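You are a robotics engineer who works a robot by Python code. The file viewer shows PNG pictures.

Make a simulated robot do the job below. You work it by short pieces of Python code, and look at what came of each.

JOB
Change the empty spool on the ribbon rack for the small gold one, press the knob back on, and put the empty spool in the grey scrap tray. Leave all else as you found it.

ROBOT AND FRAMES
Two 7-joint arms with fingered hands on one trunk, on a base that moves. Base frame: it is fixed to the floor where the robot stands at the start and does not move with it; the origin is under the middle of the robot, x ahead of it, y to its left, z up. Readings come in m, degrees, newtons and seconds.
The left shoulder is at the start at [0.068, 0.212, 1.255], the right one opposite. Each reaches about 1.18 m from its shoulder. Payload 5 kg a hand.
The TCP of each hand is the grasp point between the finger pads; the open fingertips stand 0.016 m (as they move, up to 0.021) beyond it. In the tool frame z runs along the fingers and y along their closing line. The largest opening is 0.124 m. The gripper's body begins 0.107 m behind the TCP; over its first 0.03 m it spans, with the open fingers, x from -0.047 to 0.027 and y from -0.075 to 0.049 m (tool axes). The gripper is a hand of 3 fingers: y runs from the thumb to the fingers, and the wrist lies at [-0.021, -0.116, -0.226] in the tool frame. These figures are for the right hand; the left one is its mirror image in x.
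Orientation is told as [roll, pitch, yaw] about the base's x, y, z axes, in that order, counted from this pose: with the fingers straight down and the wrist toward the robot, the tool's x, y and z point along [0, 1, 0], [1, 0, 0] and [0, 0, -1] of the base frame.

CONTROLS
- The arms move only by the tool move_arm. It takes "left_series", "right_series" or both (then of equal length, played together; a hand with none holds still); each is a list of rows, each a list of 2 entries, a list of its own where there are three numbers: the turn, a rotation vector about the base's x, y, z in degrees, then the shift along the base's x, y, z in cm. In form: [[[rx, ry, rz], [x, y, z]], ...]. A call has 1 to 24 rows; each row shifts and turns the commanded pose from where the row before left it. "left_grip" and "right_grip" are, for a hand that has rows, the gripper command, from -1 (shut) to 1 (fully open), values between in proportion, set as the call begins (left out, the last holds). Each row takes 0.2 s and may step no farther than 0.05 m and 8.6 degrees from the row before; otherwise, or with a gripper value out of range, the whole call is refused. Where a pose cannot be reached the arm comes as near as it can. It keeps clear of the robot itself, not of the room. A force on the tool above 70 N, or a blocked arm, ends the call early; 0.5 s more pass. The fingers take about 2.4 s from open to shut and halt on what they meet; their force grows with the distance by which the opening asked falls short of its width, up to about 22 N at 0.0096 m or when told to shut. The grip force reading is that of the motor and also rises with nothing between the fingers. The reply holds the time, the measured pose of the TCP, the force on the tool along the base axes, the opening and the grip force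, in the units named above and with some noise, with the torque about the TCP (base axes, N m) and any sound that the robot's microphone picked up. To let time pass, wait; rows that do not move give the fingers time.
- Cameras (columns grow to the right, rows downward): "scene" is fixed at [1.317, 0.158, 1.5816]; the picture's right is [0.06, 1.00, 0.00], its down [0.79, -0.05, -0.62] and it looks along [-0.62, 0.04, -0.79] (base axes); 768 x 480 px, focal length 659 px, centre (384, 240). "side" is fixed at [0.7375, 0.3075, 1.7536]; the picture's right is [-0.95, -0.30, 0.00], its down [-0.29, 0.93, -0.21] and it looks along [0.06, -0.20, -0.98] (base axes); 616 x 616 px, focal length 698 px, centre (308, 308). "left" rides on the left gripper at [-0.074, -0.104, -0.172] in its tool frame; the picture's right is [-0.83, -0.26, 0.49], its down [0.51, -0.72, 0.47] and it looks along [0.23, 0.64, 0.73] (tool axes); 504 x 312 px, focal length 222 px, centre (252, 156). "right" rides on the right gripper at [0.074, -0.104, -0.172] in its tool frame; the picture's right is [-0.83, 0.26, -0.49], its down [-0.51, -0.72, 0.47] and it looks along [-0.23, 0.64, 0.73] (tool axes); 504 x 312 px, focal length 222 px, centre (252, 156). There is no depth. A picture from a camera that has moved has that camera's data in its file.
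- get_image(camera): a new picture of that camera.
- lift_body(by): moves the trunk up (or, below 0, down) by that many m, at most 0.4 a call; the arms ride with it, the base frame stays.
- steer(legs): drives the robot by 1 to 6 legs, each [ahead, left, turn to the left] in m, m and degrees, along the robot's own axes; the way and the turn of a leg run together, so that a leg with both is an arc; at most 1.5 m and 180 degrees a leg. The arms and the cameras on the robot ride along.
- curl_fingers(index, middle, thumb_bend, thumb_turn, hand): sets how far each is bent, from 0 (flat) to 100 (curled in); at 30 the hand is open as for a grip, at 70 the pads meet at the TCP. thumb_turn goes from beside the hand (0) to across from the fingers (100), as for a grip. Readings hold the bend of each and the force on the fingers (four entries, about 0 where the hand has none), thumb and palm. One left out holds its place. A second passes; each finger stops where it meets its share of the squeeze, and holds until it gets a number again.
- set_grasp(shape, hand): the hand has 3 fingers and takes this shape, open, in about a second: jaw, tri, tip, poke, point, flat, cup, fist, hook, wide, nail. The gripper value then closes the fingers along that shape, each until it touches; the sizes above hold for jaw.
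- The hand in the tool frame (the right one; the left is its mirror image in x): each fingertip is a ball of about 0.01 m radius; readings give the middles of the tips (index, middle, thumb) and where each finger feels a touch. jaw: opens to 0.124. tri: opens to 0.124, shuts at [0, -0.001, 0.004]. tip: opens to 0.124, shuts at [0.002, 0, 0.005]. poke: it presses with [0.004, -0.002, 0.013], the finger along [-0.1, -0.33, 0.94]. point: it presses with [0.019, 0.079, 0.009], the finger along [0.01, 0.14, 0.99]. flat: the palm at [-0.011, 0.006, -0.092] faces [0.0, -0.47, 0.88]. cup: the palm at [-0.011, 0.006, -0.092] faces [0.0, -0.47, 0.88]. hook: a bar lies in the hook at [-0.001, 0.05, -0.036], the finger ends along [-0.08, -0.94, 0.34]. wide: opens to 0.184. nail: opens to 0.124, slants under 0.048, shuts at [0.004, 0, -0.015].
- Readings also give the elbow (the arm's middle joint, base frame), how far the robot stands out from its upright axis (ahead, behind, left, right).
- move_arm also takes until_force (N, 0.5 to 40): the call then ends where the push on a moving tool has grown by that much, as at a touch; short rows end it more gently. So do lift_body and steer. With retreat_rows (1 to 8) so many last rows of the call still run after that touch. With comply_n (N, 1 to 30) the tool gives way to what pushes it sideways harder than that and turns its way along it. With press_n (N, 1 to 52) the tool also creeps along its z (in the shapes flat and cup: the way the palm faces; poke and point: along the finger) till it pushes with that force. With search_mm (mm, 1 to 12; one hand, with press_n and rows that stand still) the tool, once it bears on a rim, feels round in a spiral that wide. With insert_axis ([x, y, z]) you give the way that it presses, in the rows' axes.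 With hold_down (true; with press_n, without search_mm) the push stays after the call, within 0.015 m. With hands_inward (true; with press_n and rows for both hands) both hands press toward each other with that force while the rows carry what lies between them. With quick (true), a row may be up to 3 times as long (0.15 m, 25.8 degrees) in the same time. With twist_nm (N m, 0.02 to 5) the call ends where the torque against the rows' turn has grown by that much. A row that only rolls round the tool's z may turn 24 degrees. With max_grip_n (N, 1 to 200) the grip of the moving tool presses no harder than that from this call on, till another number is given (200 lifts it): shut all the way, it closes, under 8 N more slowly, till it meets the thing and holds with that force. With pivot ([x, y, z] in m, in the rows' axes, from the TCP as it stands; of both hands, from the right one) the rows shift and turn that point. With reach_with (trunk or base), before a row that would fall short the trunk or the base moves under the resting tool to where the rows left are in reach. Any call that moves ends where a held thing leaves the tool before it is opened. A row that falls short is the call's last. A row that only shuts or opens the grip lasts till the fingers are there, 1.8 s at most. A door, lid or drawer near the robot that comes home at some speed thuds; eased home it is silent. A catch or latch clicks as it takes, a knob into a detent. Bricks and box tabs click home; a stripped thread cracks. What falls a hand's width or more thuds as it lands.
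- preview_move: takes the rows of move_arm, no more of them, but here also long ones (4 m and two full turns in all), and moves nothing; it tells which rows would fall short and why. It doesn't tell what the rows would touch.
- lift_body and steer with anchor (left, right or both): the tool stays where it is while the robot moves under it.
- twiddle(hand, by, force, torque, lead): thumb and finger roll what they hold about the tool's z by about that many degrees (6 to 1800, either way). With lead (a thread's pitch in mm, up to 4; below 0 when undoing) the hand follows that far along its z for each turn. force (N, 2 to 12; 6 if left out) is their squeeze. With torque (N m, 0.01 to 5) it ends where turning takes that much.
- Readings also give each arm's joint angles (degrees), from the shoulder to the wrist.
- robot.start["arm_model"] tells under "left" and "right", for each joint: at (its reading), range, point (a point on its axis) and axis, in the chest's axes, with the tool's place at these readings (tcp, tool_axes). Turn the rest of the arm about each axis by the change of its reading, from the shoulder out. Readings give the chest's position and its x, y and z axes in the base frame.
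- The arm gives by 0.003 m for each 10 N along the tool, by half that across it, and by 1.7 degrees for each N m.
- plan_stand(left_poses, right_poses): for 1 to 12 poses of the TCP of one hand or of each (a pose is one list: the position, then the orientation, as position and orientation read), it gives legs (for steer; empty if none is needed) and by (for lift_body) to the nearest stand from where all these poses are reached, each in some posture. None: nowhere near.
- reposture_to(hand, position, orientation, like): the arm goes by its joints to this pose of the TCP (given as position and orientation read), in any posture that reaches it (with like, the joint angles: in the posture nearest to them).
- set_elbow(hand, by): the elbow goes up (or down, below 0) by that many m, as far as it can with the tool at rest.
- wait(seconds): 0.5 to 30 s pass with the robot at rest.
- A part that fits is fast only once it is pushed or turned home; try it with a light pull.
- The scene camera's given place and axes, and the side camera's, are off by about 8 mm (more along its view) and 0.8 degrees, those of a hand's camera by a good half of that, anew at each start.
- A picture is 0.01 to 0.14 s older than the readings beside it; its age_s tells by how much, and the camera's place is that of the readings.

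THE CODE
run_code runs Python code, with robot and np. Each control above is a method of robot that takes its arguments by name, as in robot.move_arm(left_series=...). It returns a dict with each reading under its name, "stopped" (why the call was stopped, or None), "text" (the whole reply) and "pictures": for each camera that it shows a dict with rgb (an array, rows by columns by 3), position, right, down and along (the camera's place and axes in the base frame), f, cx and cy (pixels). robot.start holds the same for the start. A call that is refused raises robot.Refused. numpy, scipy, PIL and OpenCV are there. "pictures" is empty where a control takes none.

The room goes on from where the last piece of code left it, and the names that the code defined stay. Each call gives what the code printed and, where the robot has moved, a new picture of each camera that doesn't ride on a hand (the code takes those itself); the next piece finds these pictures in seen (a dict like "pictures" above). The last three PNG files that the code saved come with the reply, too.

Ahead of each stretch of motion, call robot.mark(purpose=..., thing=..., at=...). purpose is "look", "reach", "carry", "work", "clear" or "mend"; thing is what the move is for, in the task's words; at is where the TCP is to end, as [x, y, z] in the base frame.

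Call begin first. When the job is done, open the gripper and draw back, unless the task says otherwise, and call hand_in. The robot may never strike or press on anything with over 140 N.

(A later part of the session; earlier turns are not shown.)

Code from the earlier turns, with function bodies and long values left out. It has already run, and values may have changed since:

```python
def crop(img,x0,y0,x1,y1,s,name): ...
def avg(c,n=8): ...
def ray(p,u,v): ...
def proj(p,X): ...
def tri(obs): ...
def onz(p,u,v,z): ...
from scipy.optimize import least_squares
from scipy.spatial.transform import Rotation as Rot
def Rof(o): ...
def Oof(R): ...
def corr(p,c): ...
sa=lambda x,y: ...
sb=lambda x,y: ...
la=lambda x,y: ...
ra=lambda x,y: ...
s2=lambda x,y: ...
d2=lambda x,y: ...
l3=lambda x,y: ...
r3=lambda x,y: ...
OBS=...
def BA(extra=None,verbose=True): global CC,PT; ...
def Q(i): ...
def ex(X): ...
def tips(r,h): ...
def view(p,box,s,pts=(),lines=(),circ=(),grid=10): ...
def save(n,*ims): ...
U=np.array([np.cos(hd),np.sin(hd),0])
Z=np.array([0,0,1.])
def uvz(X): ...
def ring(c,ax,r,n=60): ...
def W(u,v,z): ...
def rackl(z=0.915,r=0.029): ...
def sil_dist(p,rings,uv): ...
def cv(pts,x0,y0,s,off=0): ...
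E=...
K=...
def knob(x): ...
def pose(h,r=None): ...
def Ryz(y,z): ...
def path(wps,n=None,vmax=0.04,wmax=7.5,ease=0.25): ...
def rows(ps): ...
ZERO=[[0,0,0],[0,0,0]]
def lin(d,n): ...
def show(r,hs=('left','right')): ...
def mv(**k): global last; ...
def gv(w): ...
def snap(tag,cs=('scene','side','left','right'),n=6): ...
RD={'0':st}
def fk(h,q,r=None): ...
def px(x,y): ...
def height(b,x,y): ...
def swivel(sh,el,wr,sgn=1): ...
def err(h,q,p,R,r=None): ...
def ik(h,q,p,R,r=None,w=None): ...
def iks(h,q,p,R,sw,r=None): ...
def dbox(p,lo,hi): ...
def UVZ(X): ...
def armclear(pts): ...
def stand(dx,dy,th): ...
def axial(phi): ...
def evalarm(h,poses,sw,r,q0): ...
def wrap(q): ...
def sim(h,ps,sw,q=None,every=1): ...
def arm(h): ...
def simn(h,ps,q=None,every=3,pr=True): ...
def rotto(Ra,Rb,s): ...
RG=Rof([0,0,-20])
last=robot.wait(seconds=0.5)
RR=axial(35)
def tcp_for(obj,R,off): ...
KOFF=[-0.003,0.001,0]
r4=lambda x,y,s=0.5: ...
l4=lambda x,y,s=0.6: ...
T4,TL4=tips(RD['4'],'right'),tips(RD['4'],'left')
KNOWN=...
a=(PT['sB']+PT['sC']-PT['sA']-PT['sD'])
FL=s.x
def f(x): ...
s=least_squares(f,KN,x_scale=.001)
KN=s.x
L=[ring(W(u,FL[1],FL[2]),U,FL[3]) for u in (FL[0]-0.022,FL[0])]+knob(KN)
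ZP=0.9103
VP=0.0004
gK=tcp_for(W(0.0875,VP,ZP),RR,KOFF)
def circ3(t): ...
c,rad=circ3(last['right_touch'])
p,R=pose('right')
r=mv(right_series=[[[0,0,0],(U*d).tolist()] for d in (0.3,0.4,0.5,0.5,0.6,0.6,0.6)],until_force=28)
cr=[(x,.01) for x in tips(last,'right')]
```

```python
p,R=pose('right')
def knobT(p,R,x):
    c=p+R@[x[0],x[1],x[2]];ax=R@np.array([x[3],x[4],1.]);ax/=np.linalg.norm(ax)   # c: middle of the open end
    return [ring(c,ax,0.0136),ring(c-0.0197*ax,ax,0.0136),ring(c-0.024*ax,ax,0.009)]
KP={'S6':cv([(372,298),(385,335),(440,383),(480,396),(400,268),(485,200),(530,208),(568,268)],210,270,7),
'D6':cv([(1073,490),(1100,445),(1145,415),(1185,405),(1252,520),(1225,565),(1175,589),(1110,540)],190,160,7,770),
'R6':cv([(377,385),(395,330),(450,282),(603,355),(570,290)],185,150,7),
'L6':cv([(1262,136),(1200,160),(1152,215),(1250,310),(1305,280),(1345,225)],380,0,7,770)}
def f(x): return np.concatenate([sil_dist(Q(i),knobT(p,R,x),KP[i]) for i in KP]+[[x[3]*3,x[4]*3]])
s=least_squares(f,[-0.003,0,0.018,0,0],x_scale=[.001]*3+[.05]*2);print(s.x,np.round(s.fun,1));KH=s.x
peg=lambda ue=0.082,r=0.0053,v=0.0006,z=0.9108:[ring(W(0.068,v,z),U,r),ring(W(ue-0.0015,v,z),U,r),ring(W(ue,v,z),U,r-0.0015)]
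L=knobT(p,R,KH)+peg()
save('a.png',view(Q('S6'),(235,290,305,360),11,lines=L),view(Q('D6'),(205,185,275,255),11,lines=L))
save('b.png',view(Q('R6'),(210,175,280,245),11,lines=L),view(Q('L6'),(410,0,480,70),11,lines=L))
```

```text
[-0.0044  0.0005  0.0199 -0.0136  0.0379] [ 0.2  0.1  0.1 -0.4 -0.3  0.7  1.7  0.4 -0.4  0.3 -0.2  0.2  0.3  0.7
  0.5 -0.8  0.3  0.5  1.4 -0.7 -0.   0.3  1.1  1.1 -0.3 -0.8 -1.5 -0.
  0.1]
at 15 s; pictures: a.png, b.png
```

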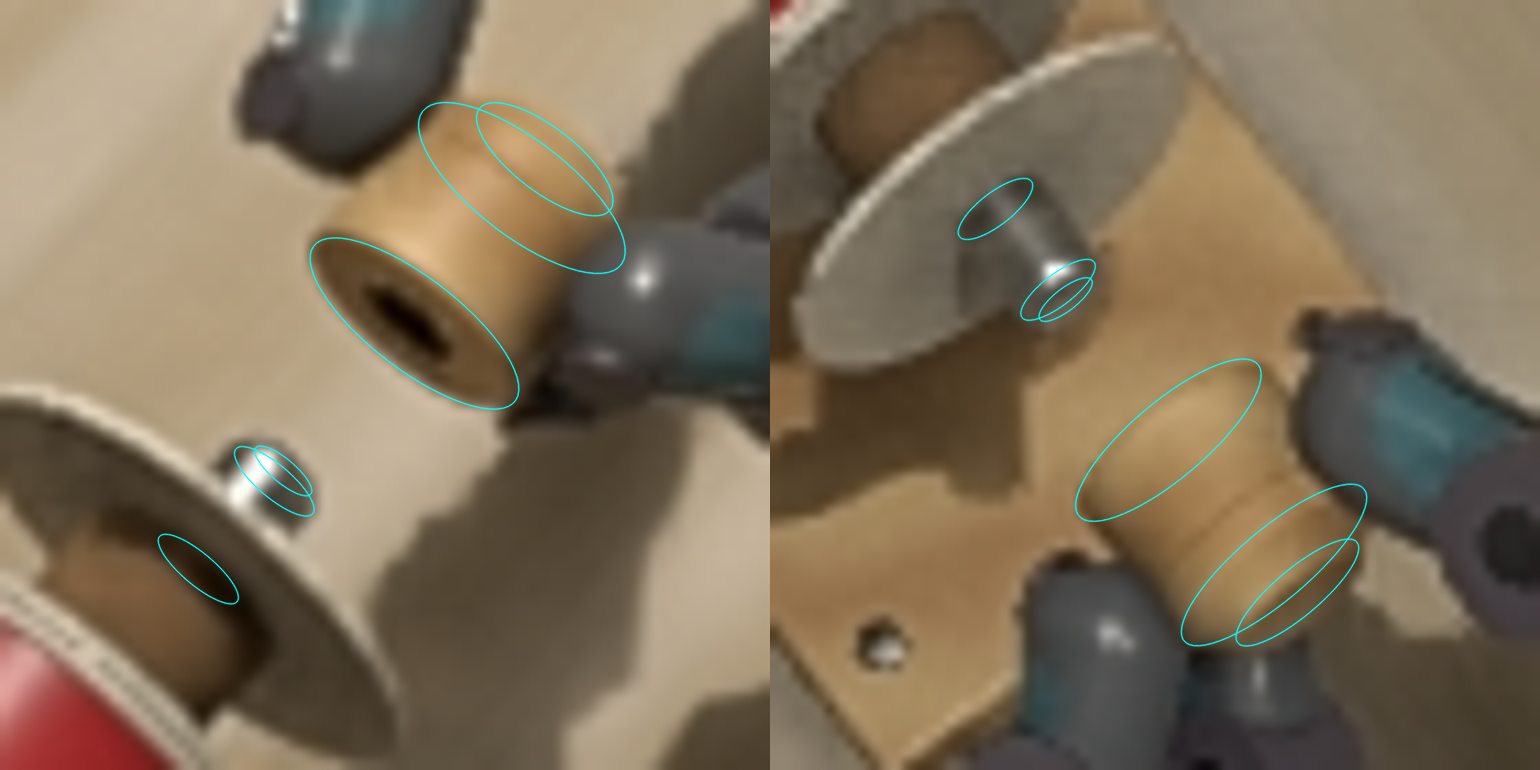

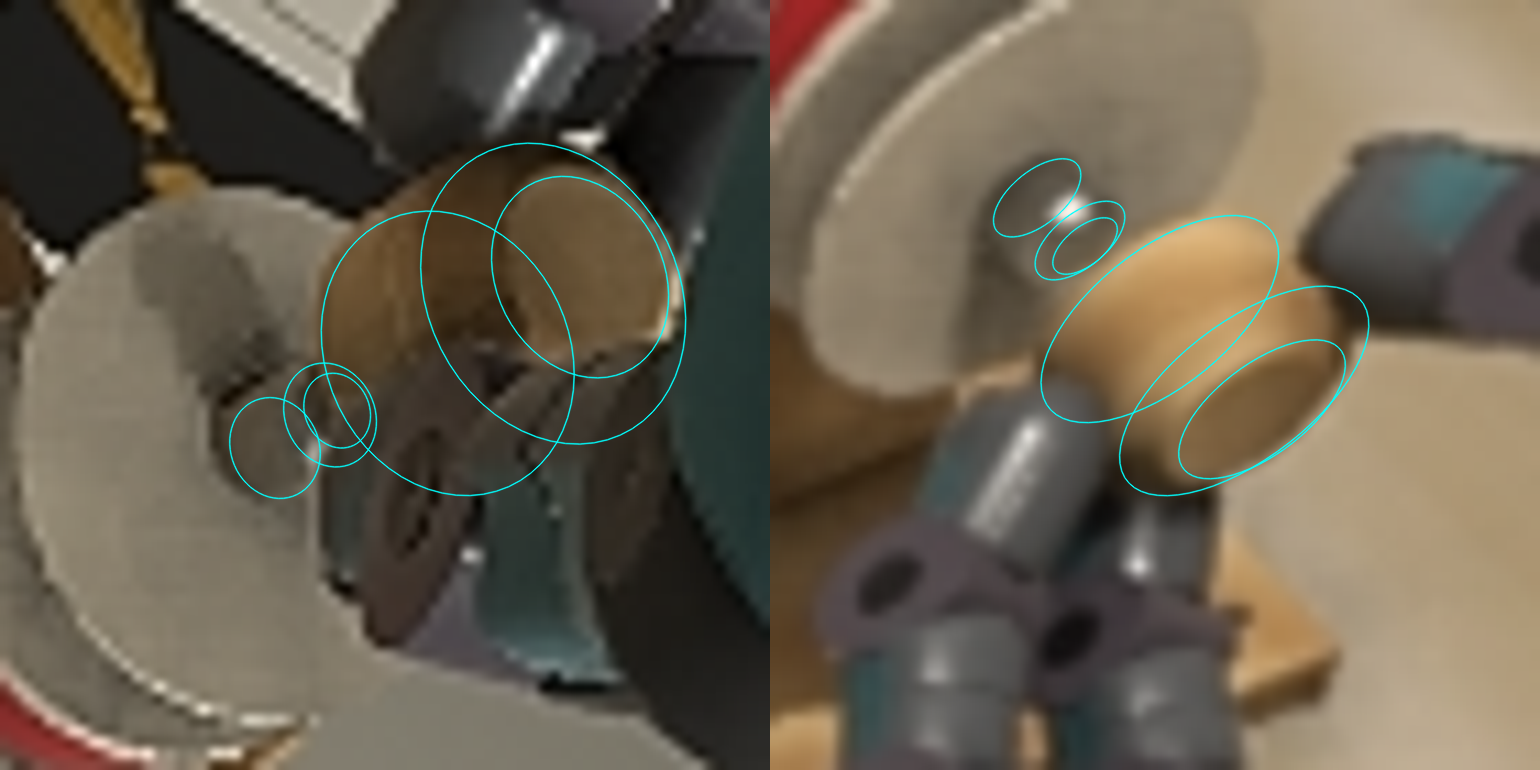

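```python
G=PT['spool'].copy();ZP=0.9109;VP=0.0007
RA=axial(70)
def rollto(Ra,Rb,s,sign):
    # turn from Ra to Rb the way round that is asked for
    rv=Rot.from_matrix(Rb@Ra.T).as_rotvec();ax=Ra@np.array([0,0.6,0.8])
    if np.sign(rv@ax)!=sign: rv=rv*(1-2*np.pi/np.linalg.norm(rv))
    return Rot.from_rotvec(rv*s).as_matrix()@Ra,np.degrees(np.linalg.norm(rv))
print(Rot.from_matrix(RA@RG.T).as_rotvec(degrees=True),RG@np.array([0,0.6,0.8]))
for sw in (75,):
    q=iks('left',last['left_joint angles'],*pose('left'),sw)
    print('gold');q=simn('left',path([pose('left'),(G+0.08*Z,RG),(G,RG)]),q,4)
    Rm1,ang=rollto(RG,RA,0.33,1);Rm2,_=rollto(RG,RA,0.66,1);print(ang)
    print('to peg');pa=path([(G,RG),(G+0.07*Z+0.01*U,RG),(W(0.36,0.17,0.98),Rm1)]);q=simn('left',pa,q,4)
    pb=path([(W(0.36,0.17,0.98),Rm1),(W(0.30,0.03,0.97),Rm2),(W(0.14,0,ZP),RA),(W(0.07,0,ZP),RA)]);q=simn('left',pb,q,3)
    for spot,yk in (((0.27,-0.04),-130),((0.27,-0.04),-150),((0.22,-0.04),-130),((0.32,-0.05),-160)):
        print('knob',spot,yk);RK=Rof([0,0,yk])
        q2=simn('left',path([(W(0.12,0,ZP),RA),(W(spot[0]-0.03,-0.03,0.90),rotto(RA,RK,0.8)),(W(*spot,0.82),RK)]),q,5)
```

```text
[-106.6621   34.6388  106.6621] [ 0.5638 -0.2052 -0.8   ]
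gold
0 [ 99.  59. -63.  82.  79. -64.   0.] m51 j6 sw75 el [0.883 0.114 1.189] wr [0.47 0.26 1.27] cam [0.44 0.18 1.21] tcp [0.357 0.275 1.04 ] 0.052 black
4 [ 93.  55. -65.  77.  77. -55.  -1.] m60 j6 sw78 el [0.859 0.107 1.15 ] wr [0.45 0.27 1.16] cam [0.41 0.18 1.1 ] tcp [0.33  0.282 0.933] 0.055 black
8 [ 86.  52. -67.  71.  76. -47.  -4.] m68 j6 sw81 el [0.848 0.095 1.108] wr [0.45 0.27 1.05] cam [0.41 0.18 0.99] tcp [0.328 0.282 0.822] 0.057 black
  worst (np.float64(0.05197390439134783), 'black') joint margin 51 rows 8
205.23092890777758
to peg
0 [ 86.  52. -67.  71.  76. -47.  -4.] m68 j6 sw81 el [0.848 0.095 1.108] wr [0.45 0.27 1.05] cam [0.41 0.18 0.99] tcp [0.328 0.282 0.822] 0.057 black
4 [ 90.  56. -66.  78.  76. -53.  -2.] m62 j6 sw79 el [0.871 0.105 1.141] wr [0.46 0.27 1.13] cam [0.42 0.18 1.08] tcp [0.342 0.279 0.905] 0.041 black
8 [ 95.  60. -69.  94.  66. -58. -12.] m50 j4 sw81 el [0.897 0.111 1.172] wr [0.46 0.18 1.19] cam [0.46 0.11 1.11] tcp [0.357 0.231 0.968] 0.031 black
12 [ 97.  61. -74. 106.  54. -60. -25.] m38 j4 sw83 el [0.906 0.111 1.18 ] wr [0.46 0.09 1.19] cam [0.49 0.06 1.09] tcp [0.36  0.185 0.979] 0.029 black
15 [ 97.  61. -75. 110.  51. -61. -29.] m34 j4 sw84 el [0.908 0.111 1.181] wr [0.47 0.06 1.18] cam [0.5  0.05 1.08] tcp [0.36 0.17 0.98] 0.028 black
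  worst (np.float64(0.027614487720474368), 'black') joint margin 34 rows 15
0 [ 97.  61. -75. 110.  51. -61. -29.] m34 j4 sw84 el [0.908 0.111 1.181] wr [0.47 0.06 1.18] cam [0.5  0.05 1.08] tcp [0.36 0.17 0.98] 0.028 black
3 [ 97.  61. -76. 112.  48. -61. -31.] m32 j4 sw85 el [0.906 0.111 1.18 ] wr [0.47 0.04 1.18] cam [0.51 0.04 1.08] tcp [0.359 0.157 0.98 ] 0.028 black
6 [ 98.  60. -79. 117.  41. -63. -37.] m27 j4 sw86 el [0.897 0.112 1.177] wr [ 0.47 -0.    1.17] cam [0.51 0.01 1.07] tcp [0.351 0.121 0.979] 0.033 black
9 [ 98.  58. -84. 121.  32. -64. -48.] m23 j4 sw87 el [0.876 0.111 1.171] wr [ 0.47 -0.06  1.14] cam [ 0.51 -0.01  1.05] tcp [0.331 0.076 0.976] 0.048 black
12 [ 99.  55. -90. 123.  24. -64. -62.] m21 j4 sw89 el [0.854 0.11  1.169] wr [ 0.47 -0.1   1.11] cam [ 0.5  -0.02  1.04] tcp [0.306 0.038 0.971] 0.066 black
15 [101.  53. -97. 123.  18. -60. -77.] m21 j4 sw92 el [0.839 0.11  1.171] wr [ 0.47 -0.11  1.08] cam [ 0.48 -0.01  1.04] tcp [0.28  0.013 0.961] 0.081 black
18 [ 104.   52. -103.  118.   14.  -52.  -94.] m26 j4 sw97 el [0.825 0.111 1.18 ] wr [ 0.46 -0.1   1.05] cam [0.44 0.01 1.04] tcp [0.249 0.006 0.943] 0.097 black
21 [ 108.   48. -110.  110.   12.  -43. -110.] m34 j4 sw102 el [0.788 0.108 1.196] wr [ 0.42 -0.07  1.02] cam [0.38 0.03 1.03] tcp [0.2   0.003 0.921] 0.137 black
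24 [ 111.   38. -113.   98.   16.  -37. -118.] m34 j3 sw106 el [0.71  0.088 1.205] wr [ 0.34 -0.06  1.01] cam [0.29 0.03 1.03] tcp [ 0.115 -0.001  0.911] 0.157 table
27 [ 111.   33. -113.   92.   19.  -35. -118.] m34 j3 sw106 el [0.674 0.073 1.206] wr [ 0.3  -0.06  1.01] cam [0.24 0.03 1.03] tcp [ 0.073 -0.     0.911] 0.157 table
28 [ 111.   33. -113.   92.   19.  -35. -119.] m34 j3 sw107 el [0.672 0.072 1.206] wr [ 0.3  -0.06  1.01] cam [0.24 0.03 1.03] tcp [ 0.07  -0.     0.911] 0.157 table
  worst (np.float64(0.027614487720474368), 'black') joint margin 21 rows 28
knob (0.27, -0.04) -130
0 [ 111.   39. -113.   99.   16.  -37. -117.] m34 j3 sw106 el [0.715 0.09  1.206] wr [ 0.35 -0.06  1.01] cam [0.29 0.03 1.03] tcp [ 0.12  -0.     0.911] 0.157 table
5 [ 115.   37. -114.  102.   33.  -43. -116.] m33 j3 sw107 el [0.704 0.088 1.234] wr [ 0.34 -0.08  1.05] cam [0.3  0.02 1.05] tcp [ 0.137 -0.003  0.911] 0.195 table
10 [ 119.   35. -111.   99.   71.  -56. -114.] m36 j3 sw105 el [0.683 0.08  1.268] wr [ 0.3  -0.08  1.12] cam [0.31 0.02 1.08] tcp [ 0.178 -0.013  0.909] 0.211 black
15 [ 118.   34. -105.   88.  100.  -68. -109.] m42 j3 sw101 el [0.671 0.075 1.259] wr [ 0.25 -0.03  1.16] cam [0.31 0.04 1.09] tcp [ 0.22  -0.024  0.904] 0.213 black
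20 [ 110.   33. -101.   75.  121.  -76. -102.] m39 j6 sw99 el [0.666 0.07  1.208] wr [0.24 0.05 1.1 ] cam [0.33 0.06 1.04] tcp [ 0.259 -0.036  0.858] 0.183 flow2
24 [ 106.   32. -100.   70.  126.  -77. -101.] m38 j5 sw98 el [0.663 0.064 1.178] wr [0.24 0.07 1.05] cam [0.34 0.07 0.99] tcp [ 0.27 -0.04  0.82] 0.155 flow2
  worst (np.float64(0.15488688545201054), 'flow2') joint margin 33 rows 24
knob (0.27, -0.04) -150
0 [ 111.   39. -113.   99.   16.  -37. -117.] m34 j3 sw106 el [0.715 0.09  1.206] wr [ 0.35 -0.06  1.01] cam [0.29 0.03 1.03] tcp [ 0.12  -0.     0.911] 0.157 table
5 [ 118.   37. -116.  102.   40.  -44. -119.] m31 j3 sw108 el [0.698 0.086 1.252] wr [ 0.33 -0.08  1.06] cam [0.29 0.02 1.06] tcp [ 0.143 -0.005  0.911] 0.202 black
10 [ 123.   33. -113.   96.   84.  -59. -124.] m34 j3 sw108 el [0.67  0.073 1.289] wr [ 0.28 -0.07  1.14] cam [0.29 0.03 1.09] tcp [ 0.19  -0.016  0.908] 0.222 black
15 [ 119.   30. -108.   80.  114.  -78. -121.] m37 j6 sw105 el [0.643 0.061 1.268] wr [ 0.22 -0.    1.15] cam [0.29 0.06 1.09] tcp [ 0.238 -0.029  0.9  ] 0.227 black
20 [ 110.   26. -107.   65.  127.  -86. -119.] m29 j6 sw104 el [0.621 0.044 1.199] wr [0.2  0.06 1.05] cam [0.29 0.08 1.  ] tcp [ 0.269 -0.04   0.823] 0.190 flow2
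21 [ 110.   26. -107.   65.  128.  -86. -119.] m29 j6 sw104 el [0.62  0.043 1.196] wr [0.2  0.06 1.05] cam [0.3  0.09 0.99] tcp [ 0.27 -0.04  0.82] 0.188 flow2
  worst (np.float64(0.1574787291471162), 'table') joint margin 29 rows 21
knob (0.22, -0.04) -130
0 [ 111.   39. -113.   99.   16.  -37. -117.] m34 j3 sw106 el [0.715 0.09  1.206] wr [ 0.35 -0.06  1.01] cam [0.29 0.03 1.03] tcp [ 0.12  -0.     0.911] 0.157 table
5 [ 115.   36. -114.  100.   34.  -43. -117.] m33 j3 sw107 el [0.694 0.084 1.234] wr [ 0.33 -0.08  1.05] cam [0.29 0.02 1.05] tcp [ 0.126 -0.003  0.911] 0.195 table
10 [ 119.   31. -110.   94.   73.  -55. -116.] m37 j3 sw105 el [0.657 0.068 1.266] wr [ 0.26 -0.08  1.12] cam [0.27 0.02 1.08] tcp [ 0.146 -0.013  0.909] 0.221 black
15 [ 117.   28. -104.   80.  102.  -69. -112.] m43 j3 sw101 el [0.632 0.055 1.252] wr [ 0.21 -0.03  1.16] cam [0.27 0.04 1.09] tcp [ 0.175 -0.024  0.904] 0.228 black
20 [ 109.   26.  -99.   65.  121.  -79. -105.] m36 j6 sw97 el [0.617 0.042 1.199] wr [0.19 0.05 1.1 ] cam [0.28 0.06 1.04] tcp [ 0.208 -0.036  0.858] 0.191 flow2
24 [ 105.   25.  -98.   60.  126.  -80. -103.] m35 j6 sw97 el [0.615 0.035 1.168] wr [0.19 0.07 1.05] cam [0.29 0.07 0.99] tcp [ 0.22 -0.04  0.82] 0.165 flow2
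  worst (np.float64(0.1574787291471162), 'table') joint margin 33 rows 24
knob (0.32, -0.05) -160
0 [ 111.   39. -113.   99.   16.  -37. -117.] m34 j3 sw106 el [0.715 0.09  1.206] wr [ 0.35 -0.06  1.01] cam [0.29 0.03 1.03] tcp [ 0.12  -0.     0.911] 0.157 table
5 [ 119.   38. -118.  104.   42.  -44. -121.] m29 j3 sw109 el [0.712 0.091 1.262] wr [ 0.35 -0.07  1.07] cam [0.31 0.03 1.06] tcp [0.162 0.001 0.911] 0.200 black
10 [ 125.   37. -116.  100.   87.  -61. -128.] m31 j3 sw110 el [0.699 0.084 1.305] wr [ 0.31 -0.06  1.15] cam [0.32 0.04 1.1 ] tcp [ 0.236 -0.008  0.907] 0.216 black
15 [ 122.   33. -113.   86.  117.  -80. -125.] m34 j3 sw108 el [0.669 0.073 1.283] wr [ 0.26 -0.    1.14] cam [0.32 0.07 1.08] tcp [ 0.295 -0.033  0.895] 0.221 black
20 [ 113.   30. -113.   75.  127.  -85. -124.] m30 j6 sw109 el [0.643 0.06  1.221] wr [0.24 0.03 1.05] cam [0.32 0.08 0.99] tcp [ 0.32 -0.05  0.82] 0.191 table
  worst (np.float64(0.1574787291471162), 'table') joint margin 29 rows 20
at 15 s; pictures: none, as the robot has not moved
```

```python
RK=Rof([0,0,78])
KS=W(0.27,-0.04,0.8)
pk=KS-RK@np.array([-0.004,0.0005,0.0195])
p,R=pose('right')
pr=path([(p,R),(W(0.16,-0.006,0.908),rotto(R,RK,0.22)),(W(0.25,-0.033,0.875),rotto(R,RK,0.88)),(pk+0.008*Z,RK)],wmax=8)
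simn('right',pr,None,4)
robot.mark(purpose='carry',thing='knob',at=pk.tolist())
r=mv(right_series=rows(pr));show(r,['right'])
if not r['stopped']:
    r=mv(right_series=lin(-0.012*Z,4),until_force=2.5);show(r,['right'])
snap('7',['scene','side','right'],n=4)
save('a.png',view(Q('S7'),(260,190,400,330),6),view(Q('R7'),(200,130,320,270),6))
```

```text
0 [ 100.   12. -101.   85.    3.  -77.  -18.] m35 j2 sw90 el [ 0.216 -0.489  1.117] wr [ 0.35 -0.08  0.99] cam [ 0.29 -0.13  0.91] tcp [ 0.123 -0.002  0.908] 0.137 table
4 [ 99.  13. -94.  89.  15. -76. -18.] m36 j2 sw85 el [ 0.21  -0.499  1.118] wr [ 0.35 -0.08  1.05] cam [ 0.32 -0.13  0.95] tcp [ 0.152 -0.005  0.908] 0.191 table
8 [ 97.  17. -81.  91.  40. -72. -19.] m40 j2 sw75 el [ 0.201 -0.528  1.107] wr [ 0.3  -0.1   1.12] cam [ 0.33 -0.14  1.02] tcp [ 0.198 -0.016  0.902] 0.230 tab2
12 [ 91.  20. -71.  88.  64. -66. -21.] m43 j2 sw67 el [ 0.204 -0.561  1.068] wr [ 0.23 -0.12  1.12] cam [ 0.31 -0.15  1.04] tcp [ 0.244 -0.031  0.879] 0.197 tab2
16 [ 84.  21. -67.  85.  74. -62. -25.] m44 j2 sw63 el [ 0.22  -0.581  1.024] wr [ 0.21 -0.14  1.05] cam [ 0.3  -0.17  1.  ] tcp [ 0.273 -0.042  0.828] 0.171 tab2
  worst (np.float64(0.13679286762417925), 'table') joint margin 35 rows 16
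t 19.0 stopped None
right uvz [ 0.2729 -0.0422  0.8265] {'position': [0.7398, 0.1179, 0.8265], 'orientation': [-0.1, -0.2, 77.7], 'wrist_force': [0.6, 0.0, -0.5], 'moment': [0.01, -0.03, -0.02], 'opening': 0.0185, 'grasp_force': 21.7, 'shape': 'jaw', 'bend': [66.0, 65.0, 63.0, 100.0], 'finger forces': [15.3, 8.9, 0.0, 0.0, 20.2, 0.1], 'fingertips': [[0.008, 0.0166, 0.0048], [-0.0156, 0.0178, 0.0041], [-0.0007, -0.0202, 0.0029]], 'touch': [[0.005, 0.0105, 0.005], [-0.0118, 0.0119, 0.0036], [-0.001, -0.0137, 0.0033]], 'joint angles': [83.9, 20.7, -67.4, 84.6, 73.8, -61.6, -24.5], 'elbow': [0.4662, -0.347, 1.0231]}
{"right joints allow a turn about the tool's z of": [120.0, -150.0], 'trunk travel left (down, up)': [-0.448, 0.116], 'robot x, y, heading': [-0.0003, 0.001, -0.1], 'chest position': [0.0506, -0.0003, 1.2633], 'stops so far': 2}
t 20.4 stopped stopped in row 4 (right hand): the force on the tool changed by as much as was asked; the commanded pose now lies on the row's line, as far along as the tool got
right uvz [ 0.2733 -0.0404  0.8189] {'position': [0.7405, 0.1196, 0.8189], 'orientation': [-0.2, -0.2, 77.7], 'wrist_force': [-0.2, -0.2, 0.7], 'moment': [0.01, 0.01, 0.0], 'opening': 0.0186, 'grasp_force': 22.0, 'shape': 'jaw', 'bend': [66.0, 65.0, 63.0, 100.0], 'finger forces': [15.4, 9.1, 0.0, 0.0, 20.4, 0.0], 'fingertips': [[0.008, 0.0166, 0.0048], [-0.0163, 0.0164, 0.004], [-0.0007, -0.0202, 0.0029]], 'touch': [[0.005, 0.011, 0.0056], [-0.0124, 0.0117, 0.0033], [-0.0005, -0.0132, 0.0035]], 'joint angles': [83.5, 20.5, -67.5, 84.3, 73.5, -61.2, -24.9], 'elbow': [0.4634, -0.3488, 1.0219]}
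{"right joints allow a turn about the tool's z of": [120.0, -150.0], 'trunk travel left (down, up)': [-0.448, 0.116], 'robot x, y, heading': [-0.0003, 0.001, -0.1], 'chest position': [0.0506, -0.0004, 1.2633], 'stops so far': 2, 'stopped in row 4 (right hand)': "the force on the tool changed by as much as was asked; the commanded pose now lies on the row's line, as far along as the tool got"}
at 20 s; pictures: scene, side, a.png
```

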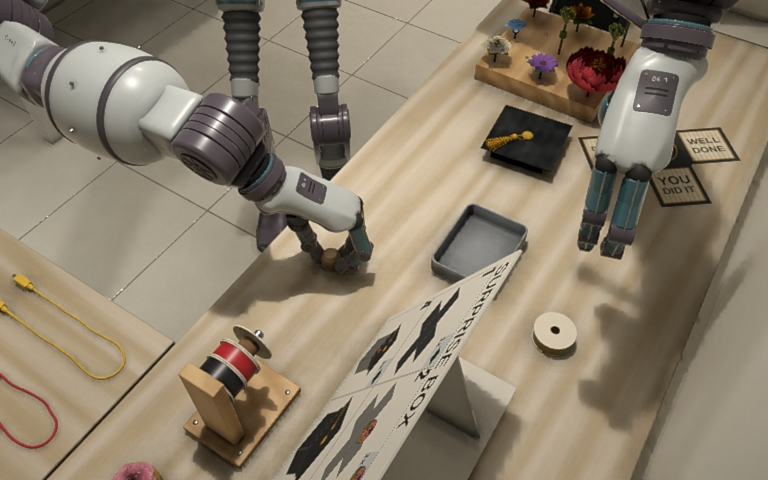

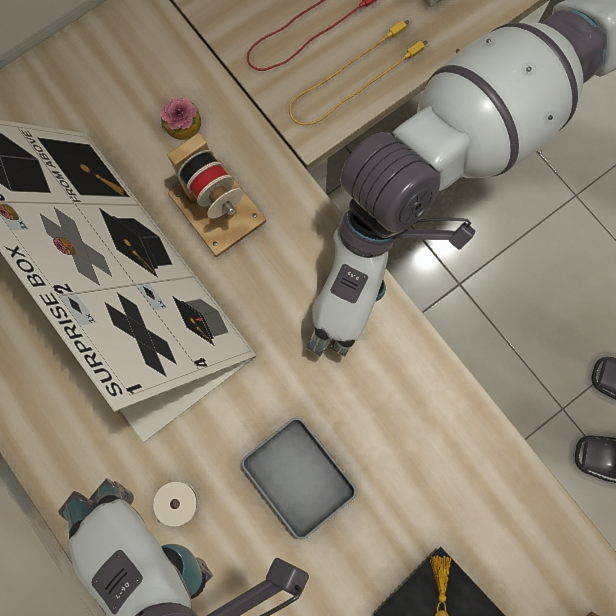

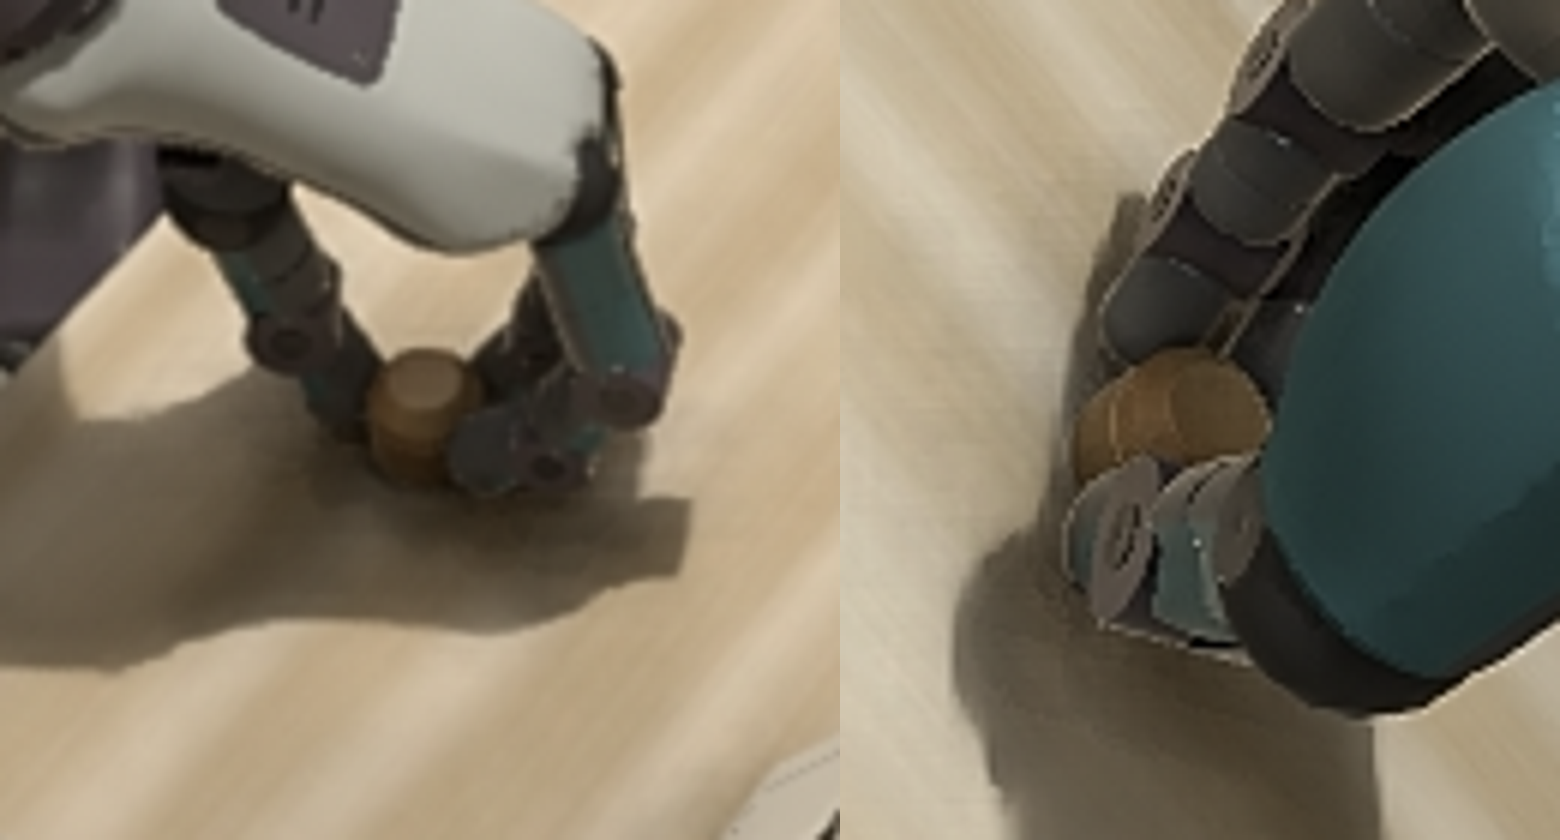

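```python
p,R=pose('right');c,_=circ3(last['right_touch']);KSET=p+R@[c[0],c[1],0];KSET[2]=0.8;print('knob at',uvz(KSET))
SOFF=[-0.003,0.0005,0]
preS=tcp_for(W(0.105,VP,ZP-0.0005),RR,SOFF)
robot.mark(purpose='clear',thing='knob',at=(p+0.03*Z).tolist())
r=mv(right_series=[ZERO,ZERO],right_grip=gv(0.036));print(r['stopped'],r['right_opening'],r['right_wrist_force'])
p,R=pose('right')
pr=path([(p,R),(p+0.035*Z,R),(W(0.235,-0.03,0.895),rotto(R,RR,0.3)),(W(0.15,-0.004,0.909),rotto(R,RR,0.92)),(preS,RR)],wmax=8,ease=0.2)
robot.mark(purpose='reach',thing='empty spool',at=tcp_for(W(0.0635,VP,ZP),RR,SOFF).tolist())
r=mv(right_series=rows(pr),right_grip=gv(0.08));show(r,['right'])
if not r['stopped']:
    robot.mark(purpose='reach',thing='small gold spool',at=(G-0.004*Z).tolist())
    last=robot.set_elbow(hand='left',by=0.11);show(last,['left']);arm('left')
snap('8',n=4)
cr=[(x,.009) for x in tips(last,'right')]
L=[ring(W(u,VP,ZP-0.0005),U,0.028) for u in (0.046,0.068)]+peg(0.083,0.006)+[ring(KSET+z*Z,Z,0.0136) for z in (0,0.02)]
save('a.png',view(Q('S8'),(210,230,360,380),5,lines=L,circ=cr),view(Q('D8'),(180,160,380,360),4,lines=L,circ=cr))
save('b.png',view(Q('R8'),(0,0,504,312),3,lines=L,circ=cr))
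```

```text
knob at [ 0.2697 -0.0384  0.8   ]
None 0.0363 [0.1, 0.0, 0.7]
t 25.9 stopped None
right uvz [ 0.1048 -0.003   0.909 ] {'position': [0.8988, 0.0508, 0.909], 'orientation': [-90.2, 35.2, 54.1], 'wrist_force': [-0.9, 0.2, 0.2], 'moment': [-0.01, -0.03, 0.01], 'opening': 0.0791, 'grasp_force': 0.1, 'shape': 'jaw', 'bend': [44.0, 44.0, 45.0, 100.0], 'finger forces': [0.0, 0.0, 0.0, 0.0, 0.1, 0.0], 'fingertips': [[0.0069, 0.0489, 0.0042], [-0.0162, 0.0487, 0.0046], [0.0004, -0.051, 0.004]], 'joint angles': [100.8, 12.6, -101.8, 84.1, 3.3, -74.7, -17.6], 'elbow': [0.5271, -0.2836, 1.122]}
{"right joints allow a turn about the tool's z of": [160.0, -110.0], 'trunk travel left (down, up)': [-0.448, 0.116], 'robot x, y, heading': [-0.0003, 0.001, -0.1], 'chest position': [0.0505, -0.0003, 1.2634], 'stops so far': 2}
t 27.6 stopped None
left uvz [0.3564 0.2756 1.0396] {'position': [0.8589, 0.4241, 1.0396], 'orientation': [0.1, 0.1, -20.1], 'wrist_force': [-0.5, -0.3, 0.0], 'moment': [0.03, -0.01, -0.03], 'opening': 0.0788, 'grasp_force': 0.0, 'shape': 'jaw', 'bend': [44.0, 44.0, 46.0, 99.0], 'finger forces': [0.0, 0.0, 0.0, 0.0, 0.0, 0.0], 'fingertips': [[-0.0087, 0.0487, 0.0052], [0.0153, 0.0502, 0.0055], [-0.0002, -0.0499, 0.0037]], 'joint angles': [99.3, 58.7, -63.4, 82.3, 79.2, -63.9, 0.5], 'elbow': [0.3401, 0.6049, 1.1894]}
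{'trunk travel left (down, up)': [-0.448, 0.116], 'robot x, y, heading': [-0.0003, 0.001, -0.1], 'chest position': [0.0509, -0.0006, 1.2622], 'stops so far': 2}
left swivel 75.1 elbow [0.8833 0.1143 1.1895] (np.float64(0.05205647117294965), 'black')
at 28 s; pictures: scene, side, a.png, b.png
```

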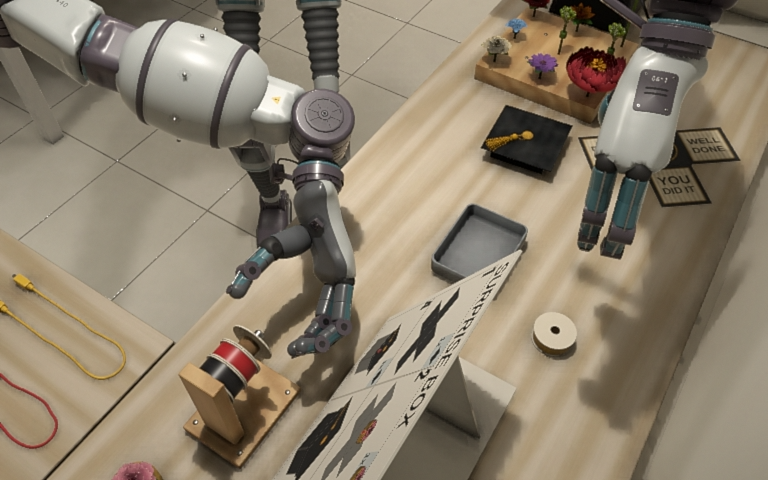

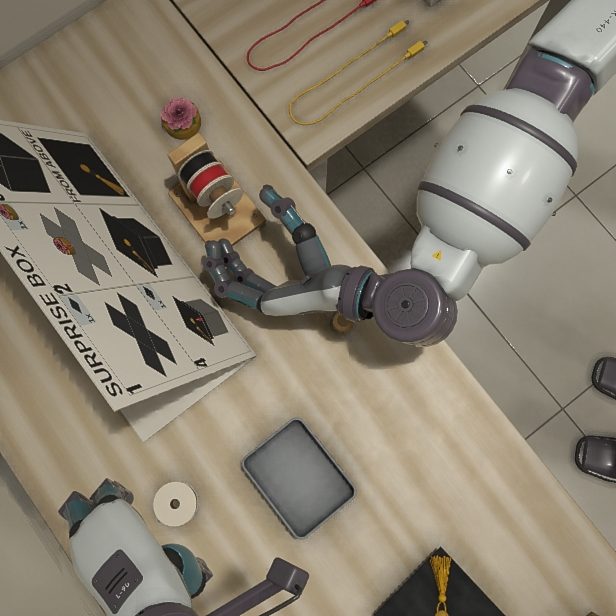

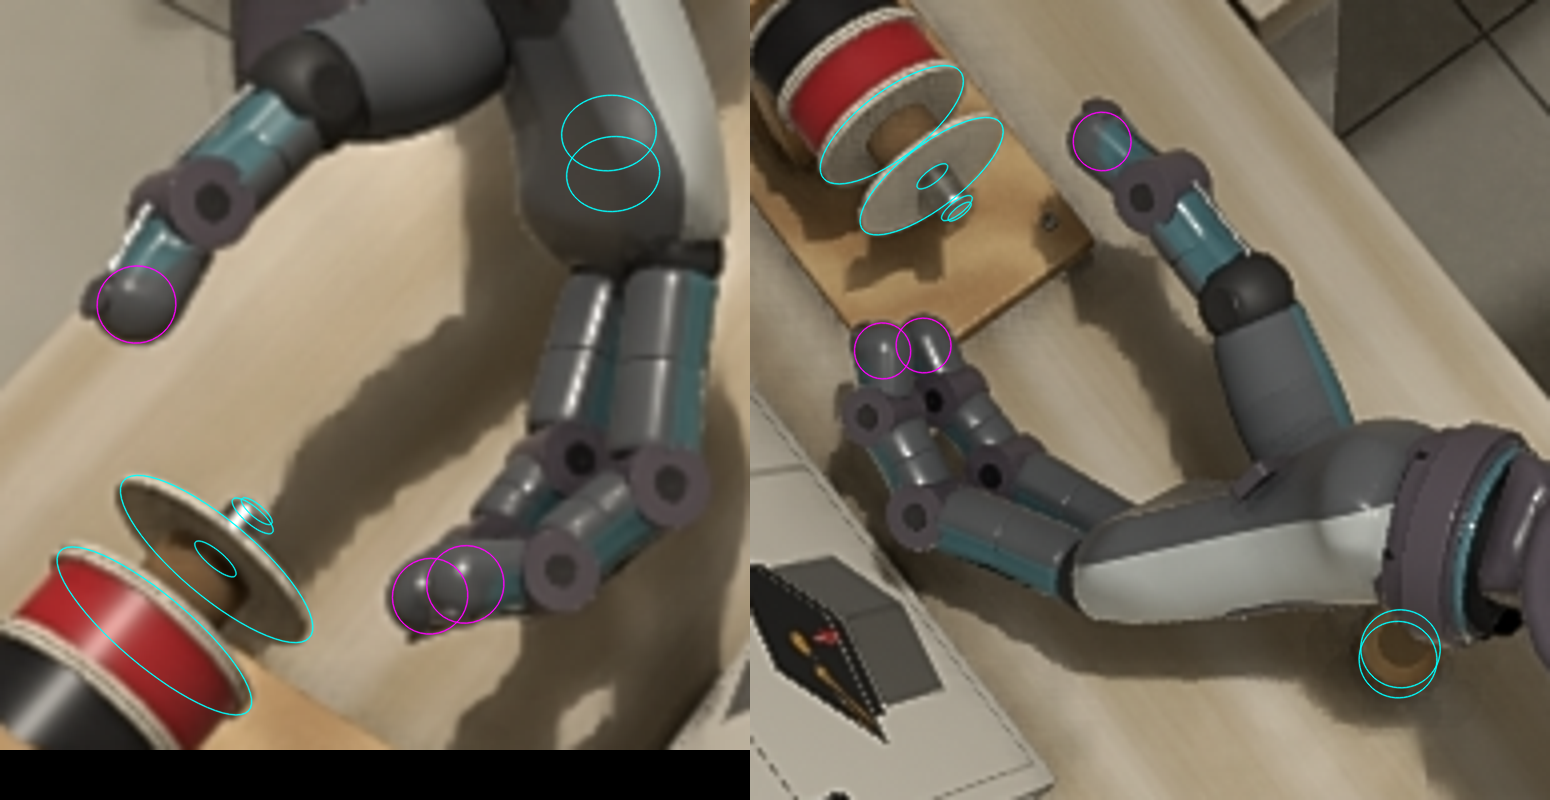

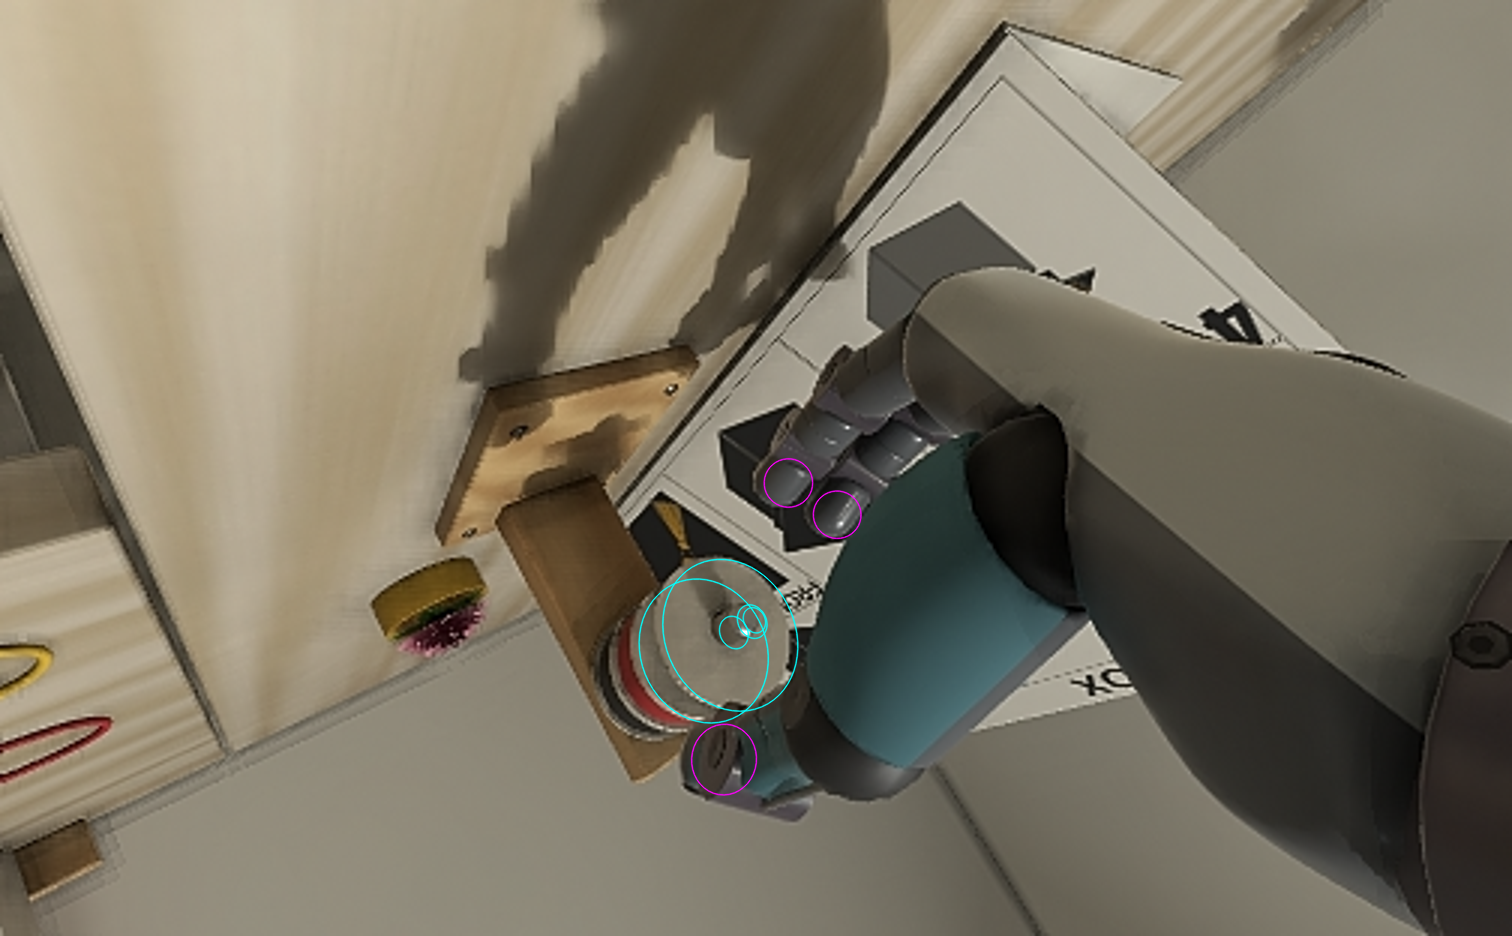

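```python
gS=tcp_for(W(0.0632,VP,ZP-0.0005),RR,SOFF)
GOFF=[0.003,0.001,0]
gG=tcp_for(np.r_[G[:2],0.819],RG,GOFF)
n=8
pl=path([pose('left'),(gG+0.10*Z+0.004*U,RG),(gG+0.035*Z,RG)],n=n)
simn('left',pl,None,4)
robot.mark(purpose='reach',thing='empty spool',at=gS.tolist())
r=mv(right_series=rows(path([pose('right'),(gS,RR)],n=n)),left_series=rows(pl));show(r)
if not r['stopped']:
    r=mv(right_series=[ZERO],right_grip=-1,max_grip_n=10);show(r,['right'])
snap('9',n=4)
cr=[(x,.009) for x in tips(last,'right')]
save('a.png',view(Q('S9'),(190,280,320,390),6,circ=cr),view(Q('D9'),(170,150,300,270),6,circ=cr))
save('b.png',view(Q('L9'),(190,120,340,312),5,lines=[ring(G,Z,0.028),ring(G,Z,0.0065)],circ=[(x,.009) for x in tips(last,'left')]),view(Q('R9'),(180,130,330,290),5))
```

```text
0 [ 99.  59. -63.  82.  79. -64.   0.] m51 j6 sw75 el [0.883 0.114 1.189] wr [0.47 0.26 1.27] cam [0.44 0.18 1.21] tcp [0.356 0.276 1.04 ] 0.052 black
4 [ 94.  56. -65.  78.  77. -56.  -1.] m59 j6 sw78 el [0.866 0.109 1.156] wr [0.45 0.27 1.17] cam [0.42 0.18 1.12] tcp [0.336 0.279 0.948] 0.050 black
8 [ 88.  53. -67.  74.  76. -49.  -2.] m66 j6 sw80 el [0.854 0.1   1.12 ] wr [0.45 0.27 1.08] cam [0.41 0.18 1.03] tcp [0.328 0.279 0.854] 0.053 black
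  worst (np.float64(0.049753131448069754), 'black') joint margin 51 rows 8
t 30.3 stopped None
left uvz [0.3289 0.2782 0.855 ] {'position': [0.8827, 0.41, 0.855], 'orientation': [0.1, 0.1, -20.1], 'wrist_force': [-0.1, 1.1, 0.5], 'moment': [0.0, 0.02, 0.0], 'opening': 0.0788, 'grasp_force': 0.1, 'shape': 'jaw', 'bend': [44.0, 44.0, 46.0, 99.0], 'finger forces': [0.0, 0.0, 0.0, 0.0, 0.0, 0.0], 'fingertips': [[-0.0087, 0.0487, 0.0052], [0.0153, 0.0502, 0.0055], [-0.0002, -0.0499, 0.0037]], 'joint angles': [88.4, 53.1, -66.7, 74.2, 75.6, -49.3, -2.4], 'elbow': [0.3529, 0.5717, 1.1196]}
right uvz [ 0.0629 -0.0022  0.9079] {'position': [0.9332, 0.0269, 0.9079], 'orientation': [-90.1, 35.1, 54.0], 'wrist_force': [-0.1, -0.1, -0.3], 'moment': [0.0, 0.0, 0.04], 'opening': 0.0791, 'grasp_force': 0.1, 'shape': 'jaw', 'bend': [44.0, 44.0, 45.0, 100.0], 'finger forces': [0.1, 0.0, 0.0, 0.0, 0.0, 0.0], 'fingertips': [[0.0069, 0.0489, 0.0042], [-0.0162, 0.0487, 0.0046], [0.0004, -0.051, 0.004]], 'joint angles': [101.1, 13.7, -101.0, 80.3, 3.6, -69.8, -18.7], 'elbow': [0.5254, -0.291, 1.1226]}
{"left joints allow a turn about the tool's z of": [70.0, -160.0], "right joints allow a turn about the tool's z of": [140.0, -100.0], 'trunk travel left (down, up)': [-0.448, 0.116], 'robot x, y, heading': [-0.0003, 0.001, -0.1], 'chest position': [0.0508, -0.0006, 1.2618], 'stops so far': 2}
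t 33.0 stopped None
right uvz [ 0.0626 -0.0017  0.9079] {'position': [0.9337, 0.0271, 0.9079], 'orientation': [-89.9, 35.3, 54.3], 'wrist_force': [-0.6, 0.8, -0.4], 'mean force': [0.52, 0.28, 0.01], 'moment': [0.05, 0.0, 0.02], 'opening': 0.0398, 'grasp_force': 7.4, 'shape': 'jaw', 'bend': [59.0, 58.0, 56.0, 100.0], 'finger forces': [7.7, 5.3, 0.1, 0.1, 8.7, 0.0], 'fingertips': [[0.0086, 0.0272, 0.0045], [-0.015, 0.0287, 0.0045], [0.0003, -0.0317, 0.0036]], 'touch': [[0.0083, 0.0248, 0.0004], [-0.0121, 0.0249, 0.0124], [-0.002, -0.0268, -0.0014]], 'joint angles': [101.1, 13.7, -101.0, 80.3, 3.7, -69.7, -18.8], 'elbow': [0.5254, -0.291, 1.1226]}
{"right joints allow a turn about the tool's z of": [140.0, -100.0], 'trunk travel left (down, up)': [-0.448, 0.116], 'robot x, y, heading': [-0.0003, 0.001, -0.1], 'chest position': [0.0513, -0.0005, 1.2618], 'stops so far': 2}
at 33 s; pictures: scene, side, a.png, b.png
```

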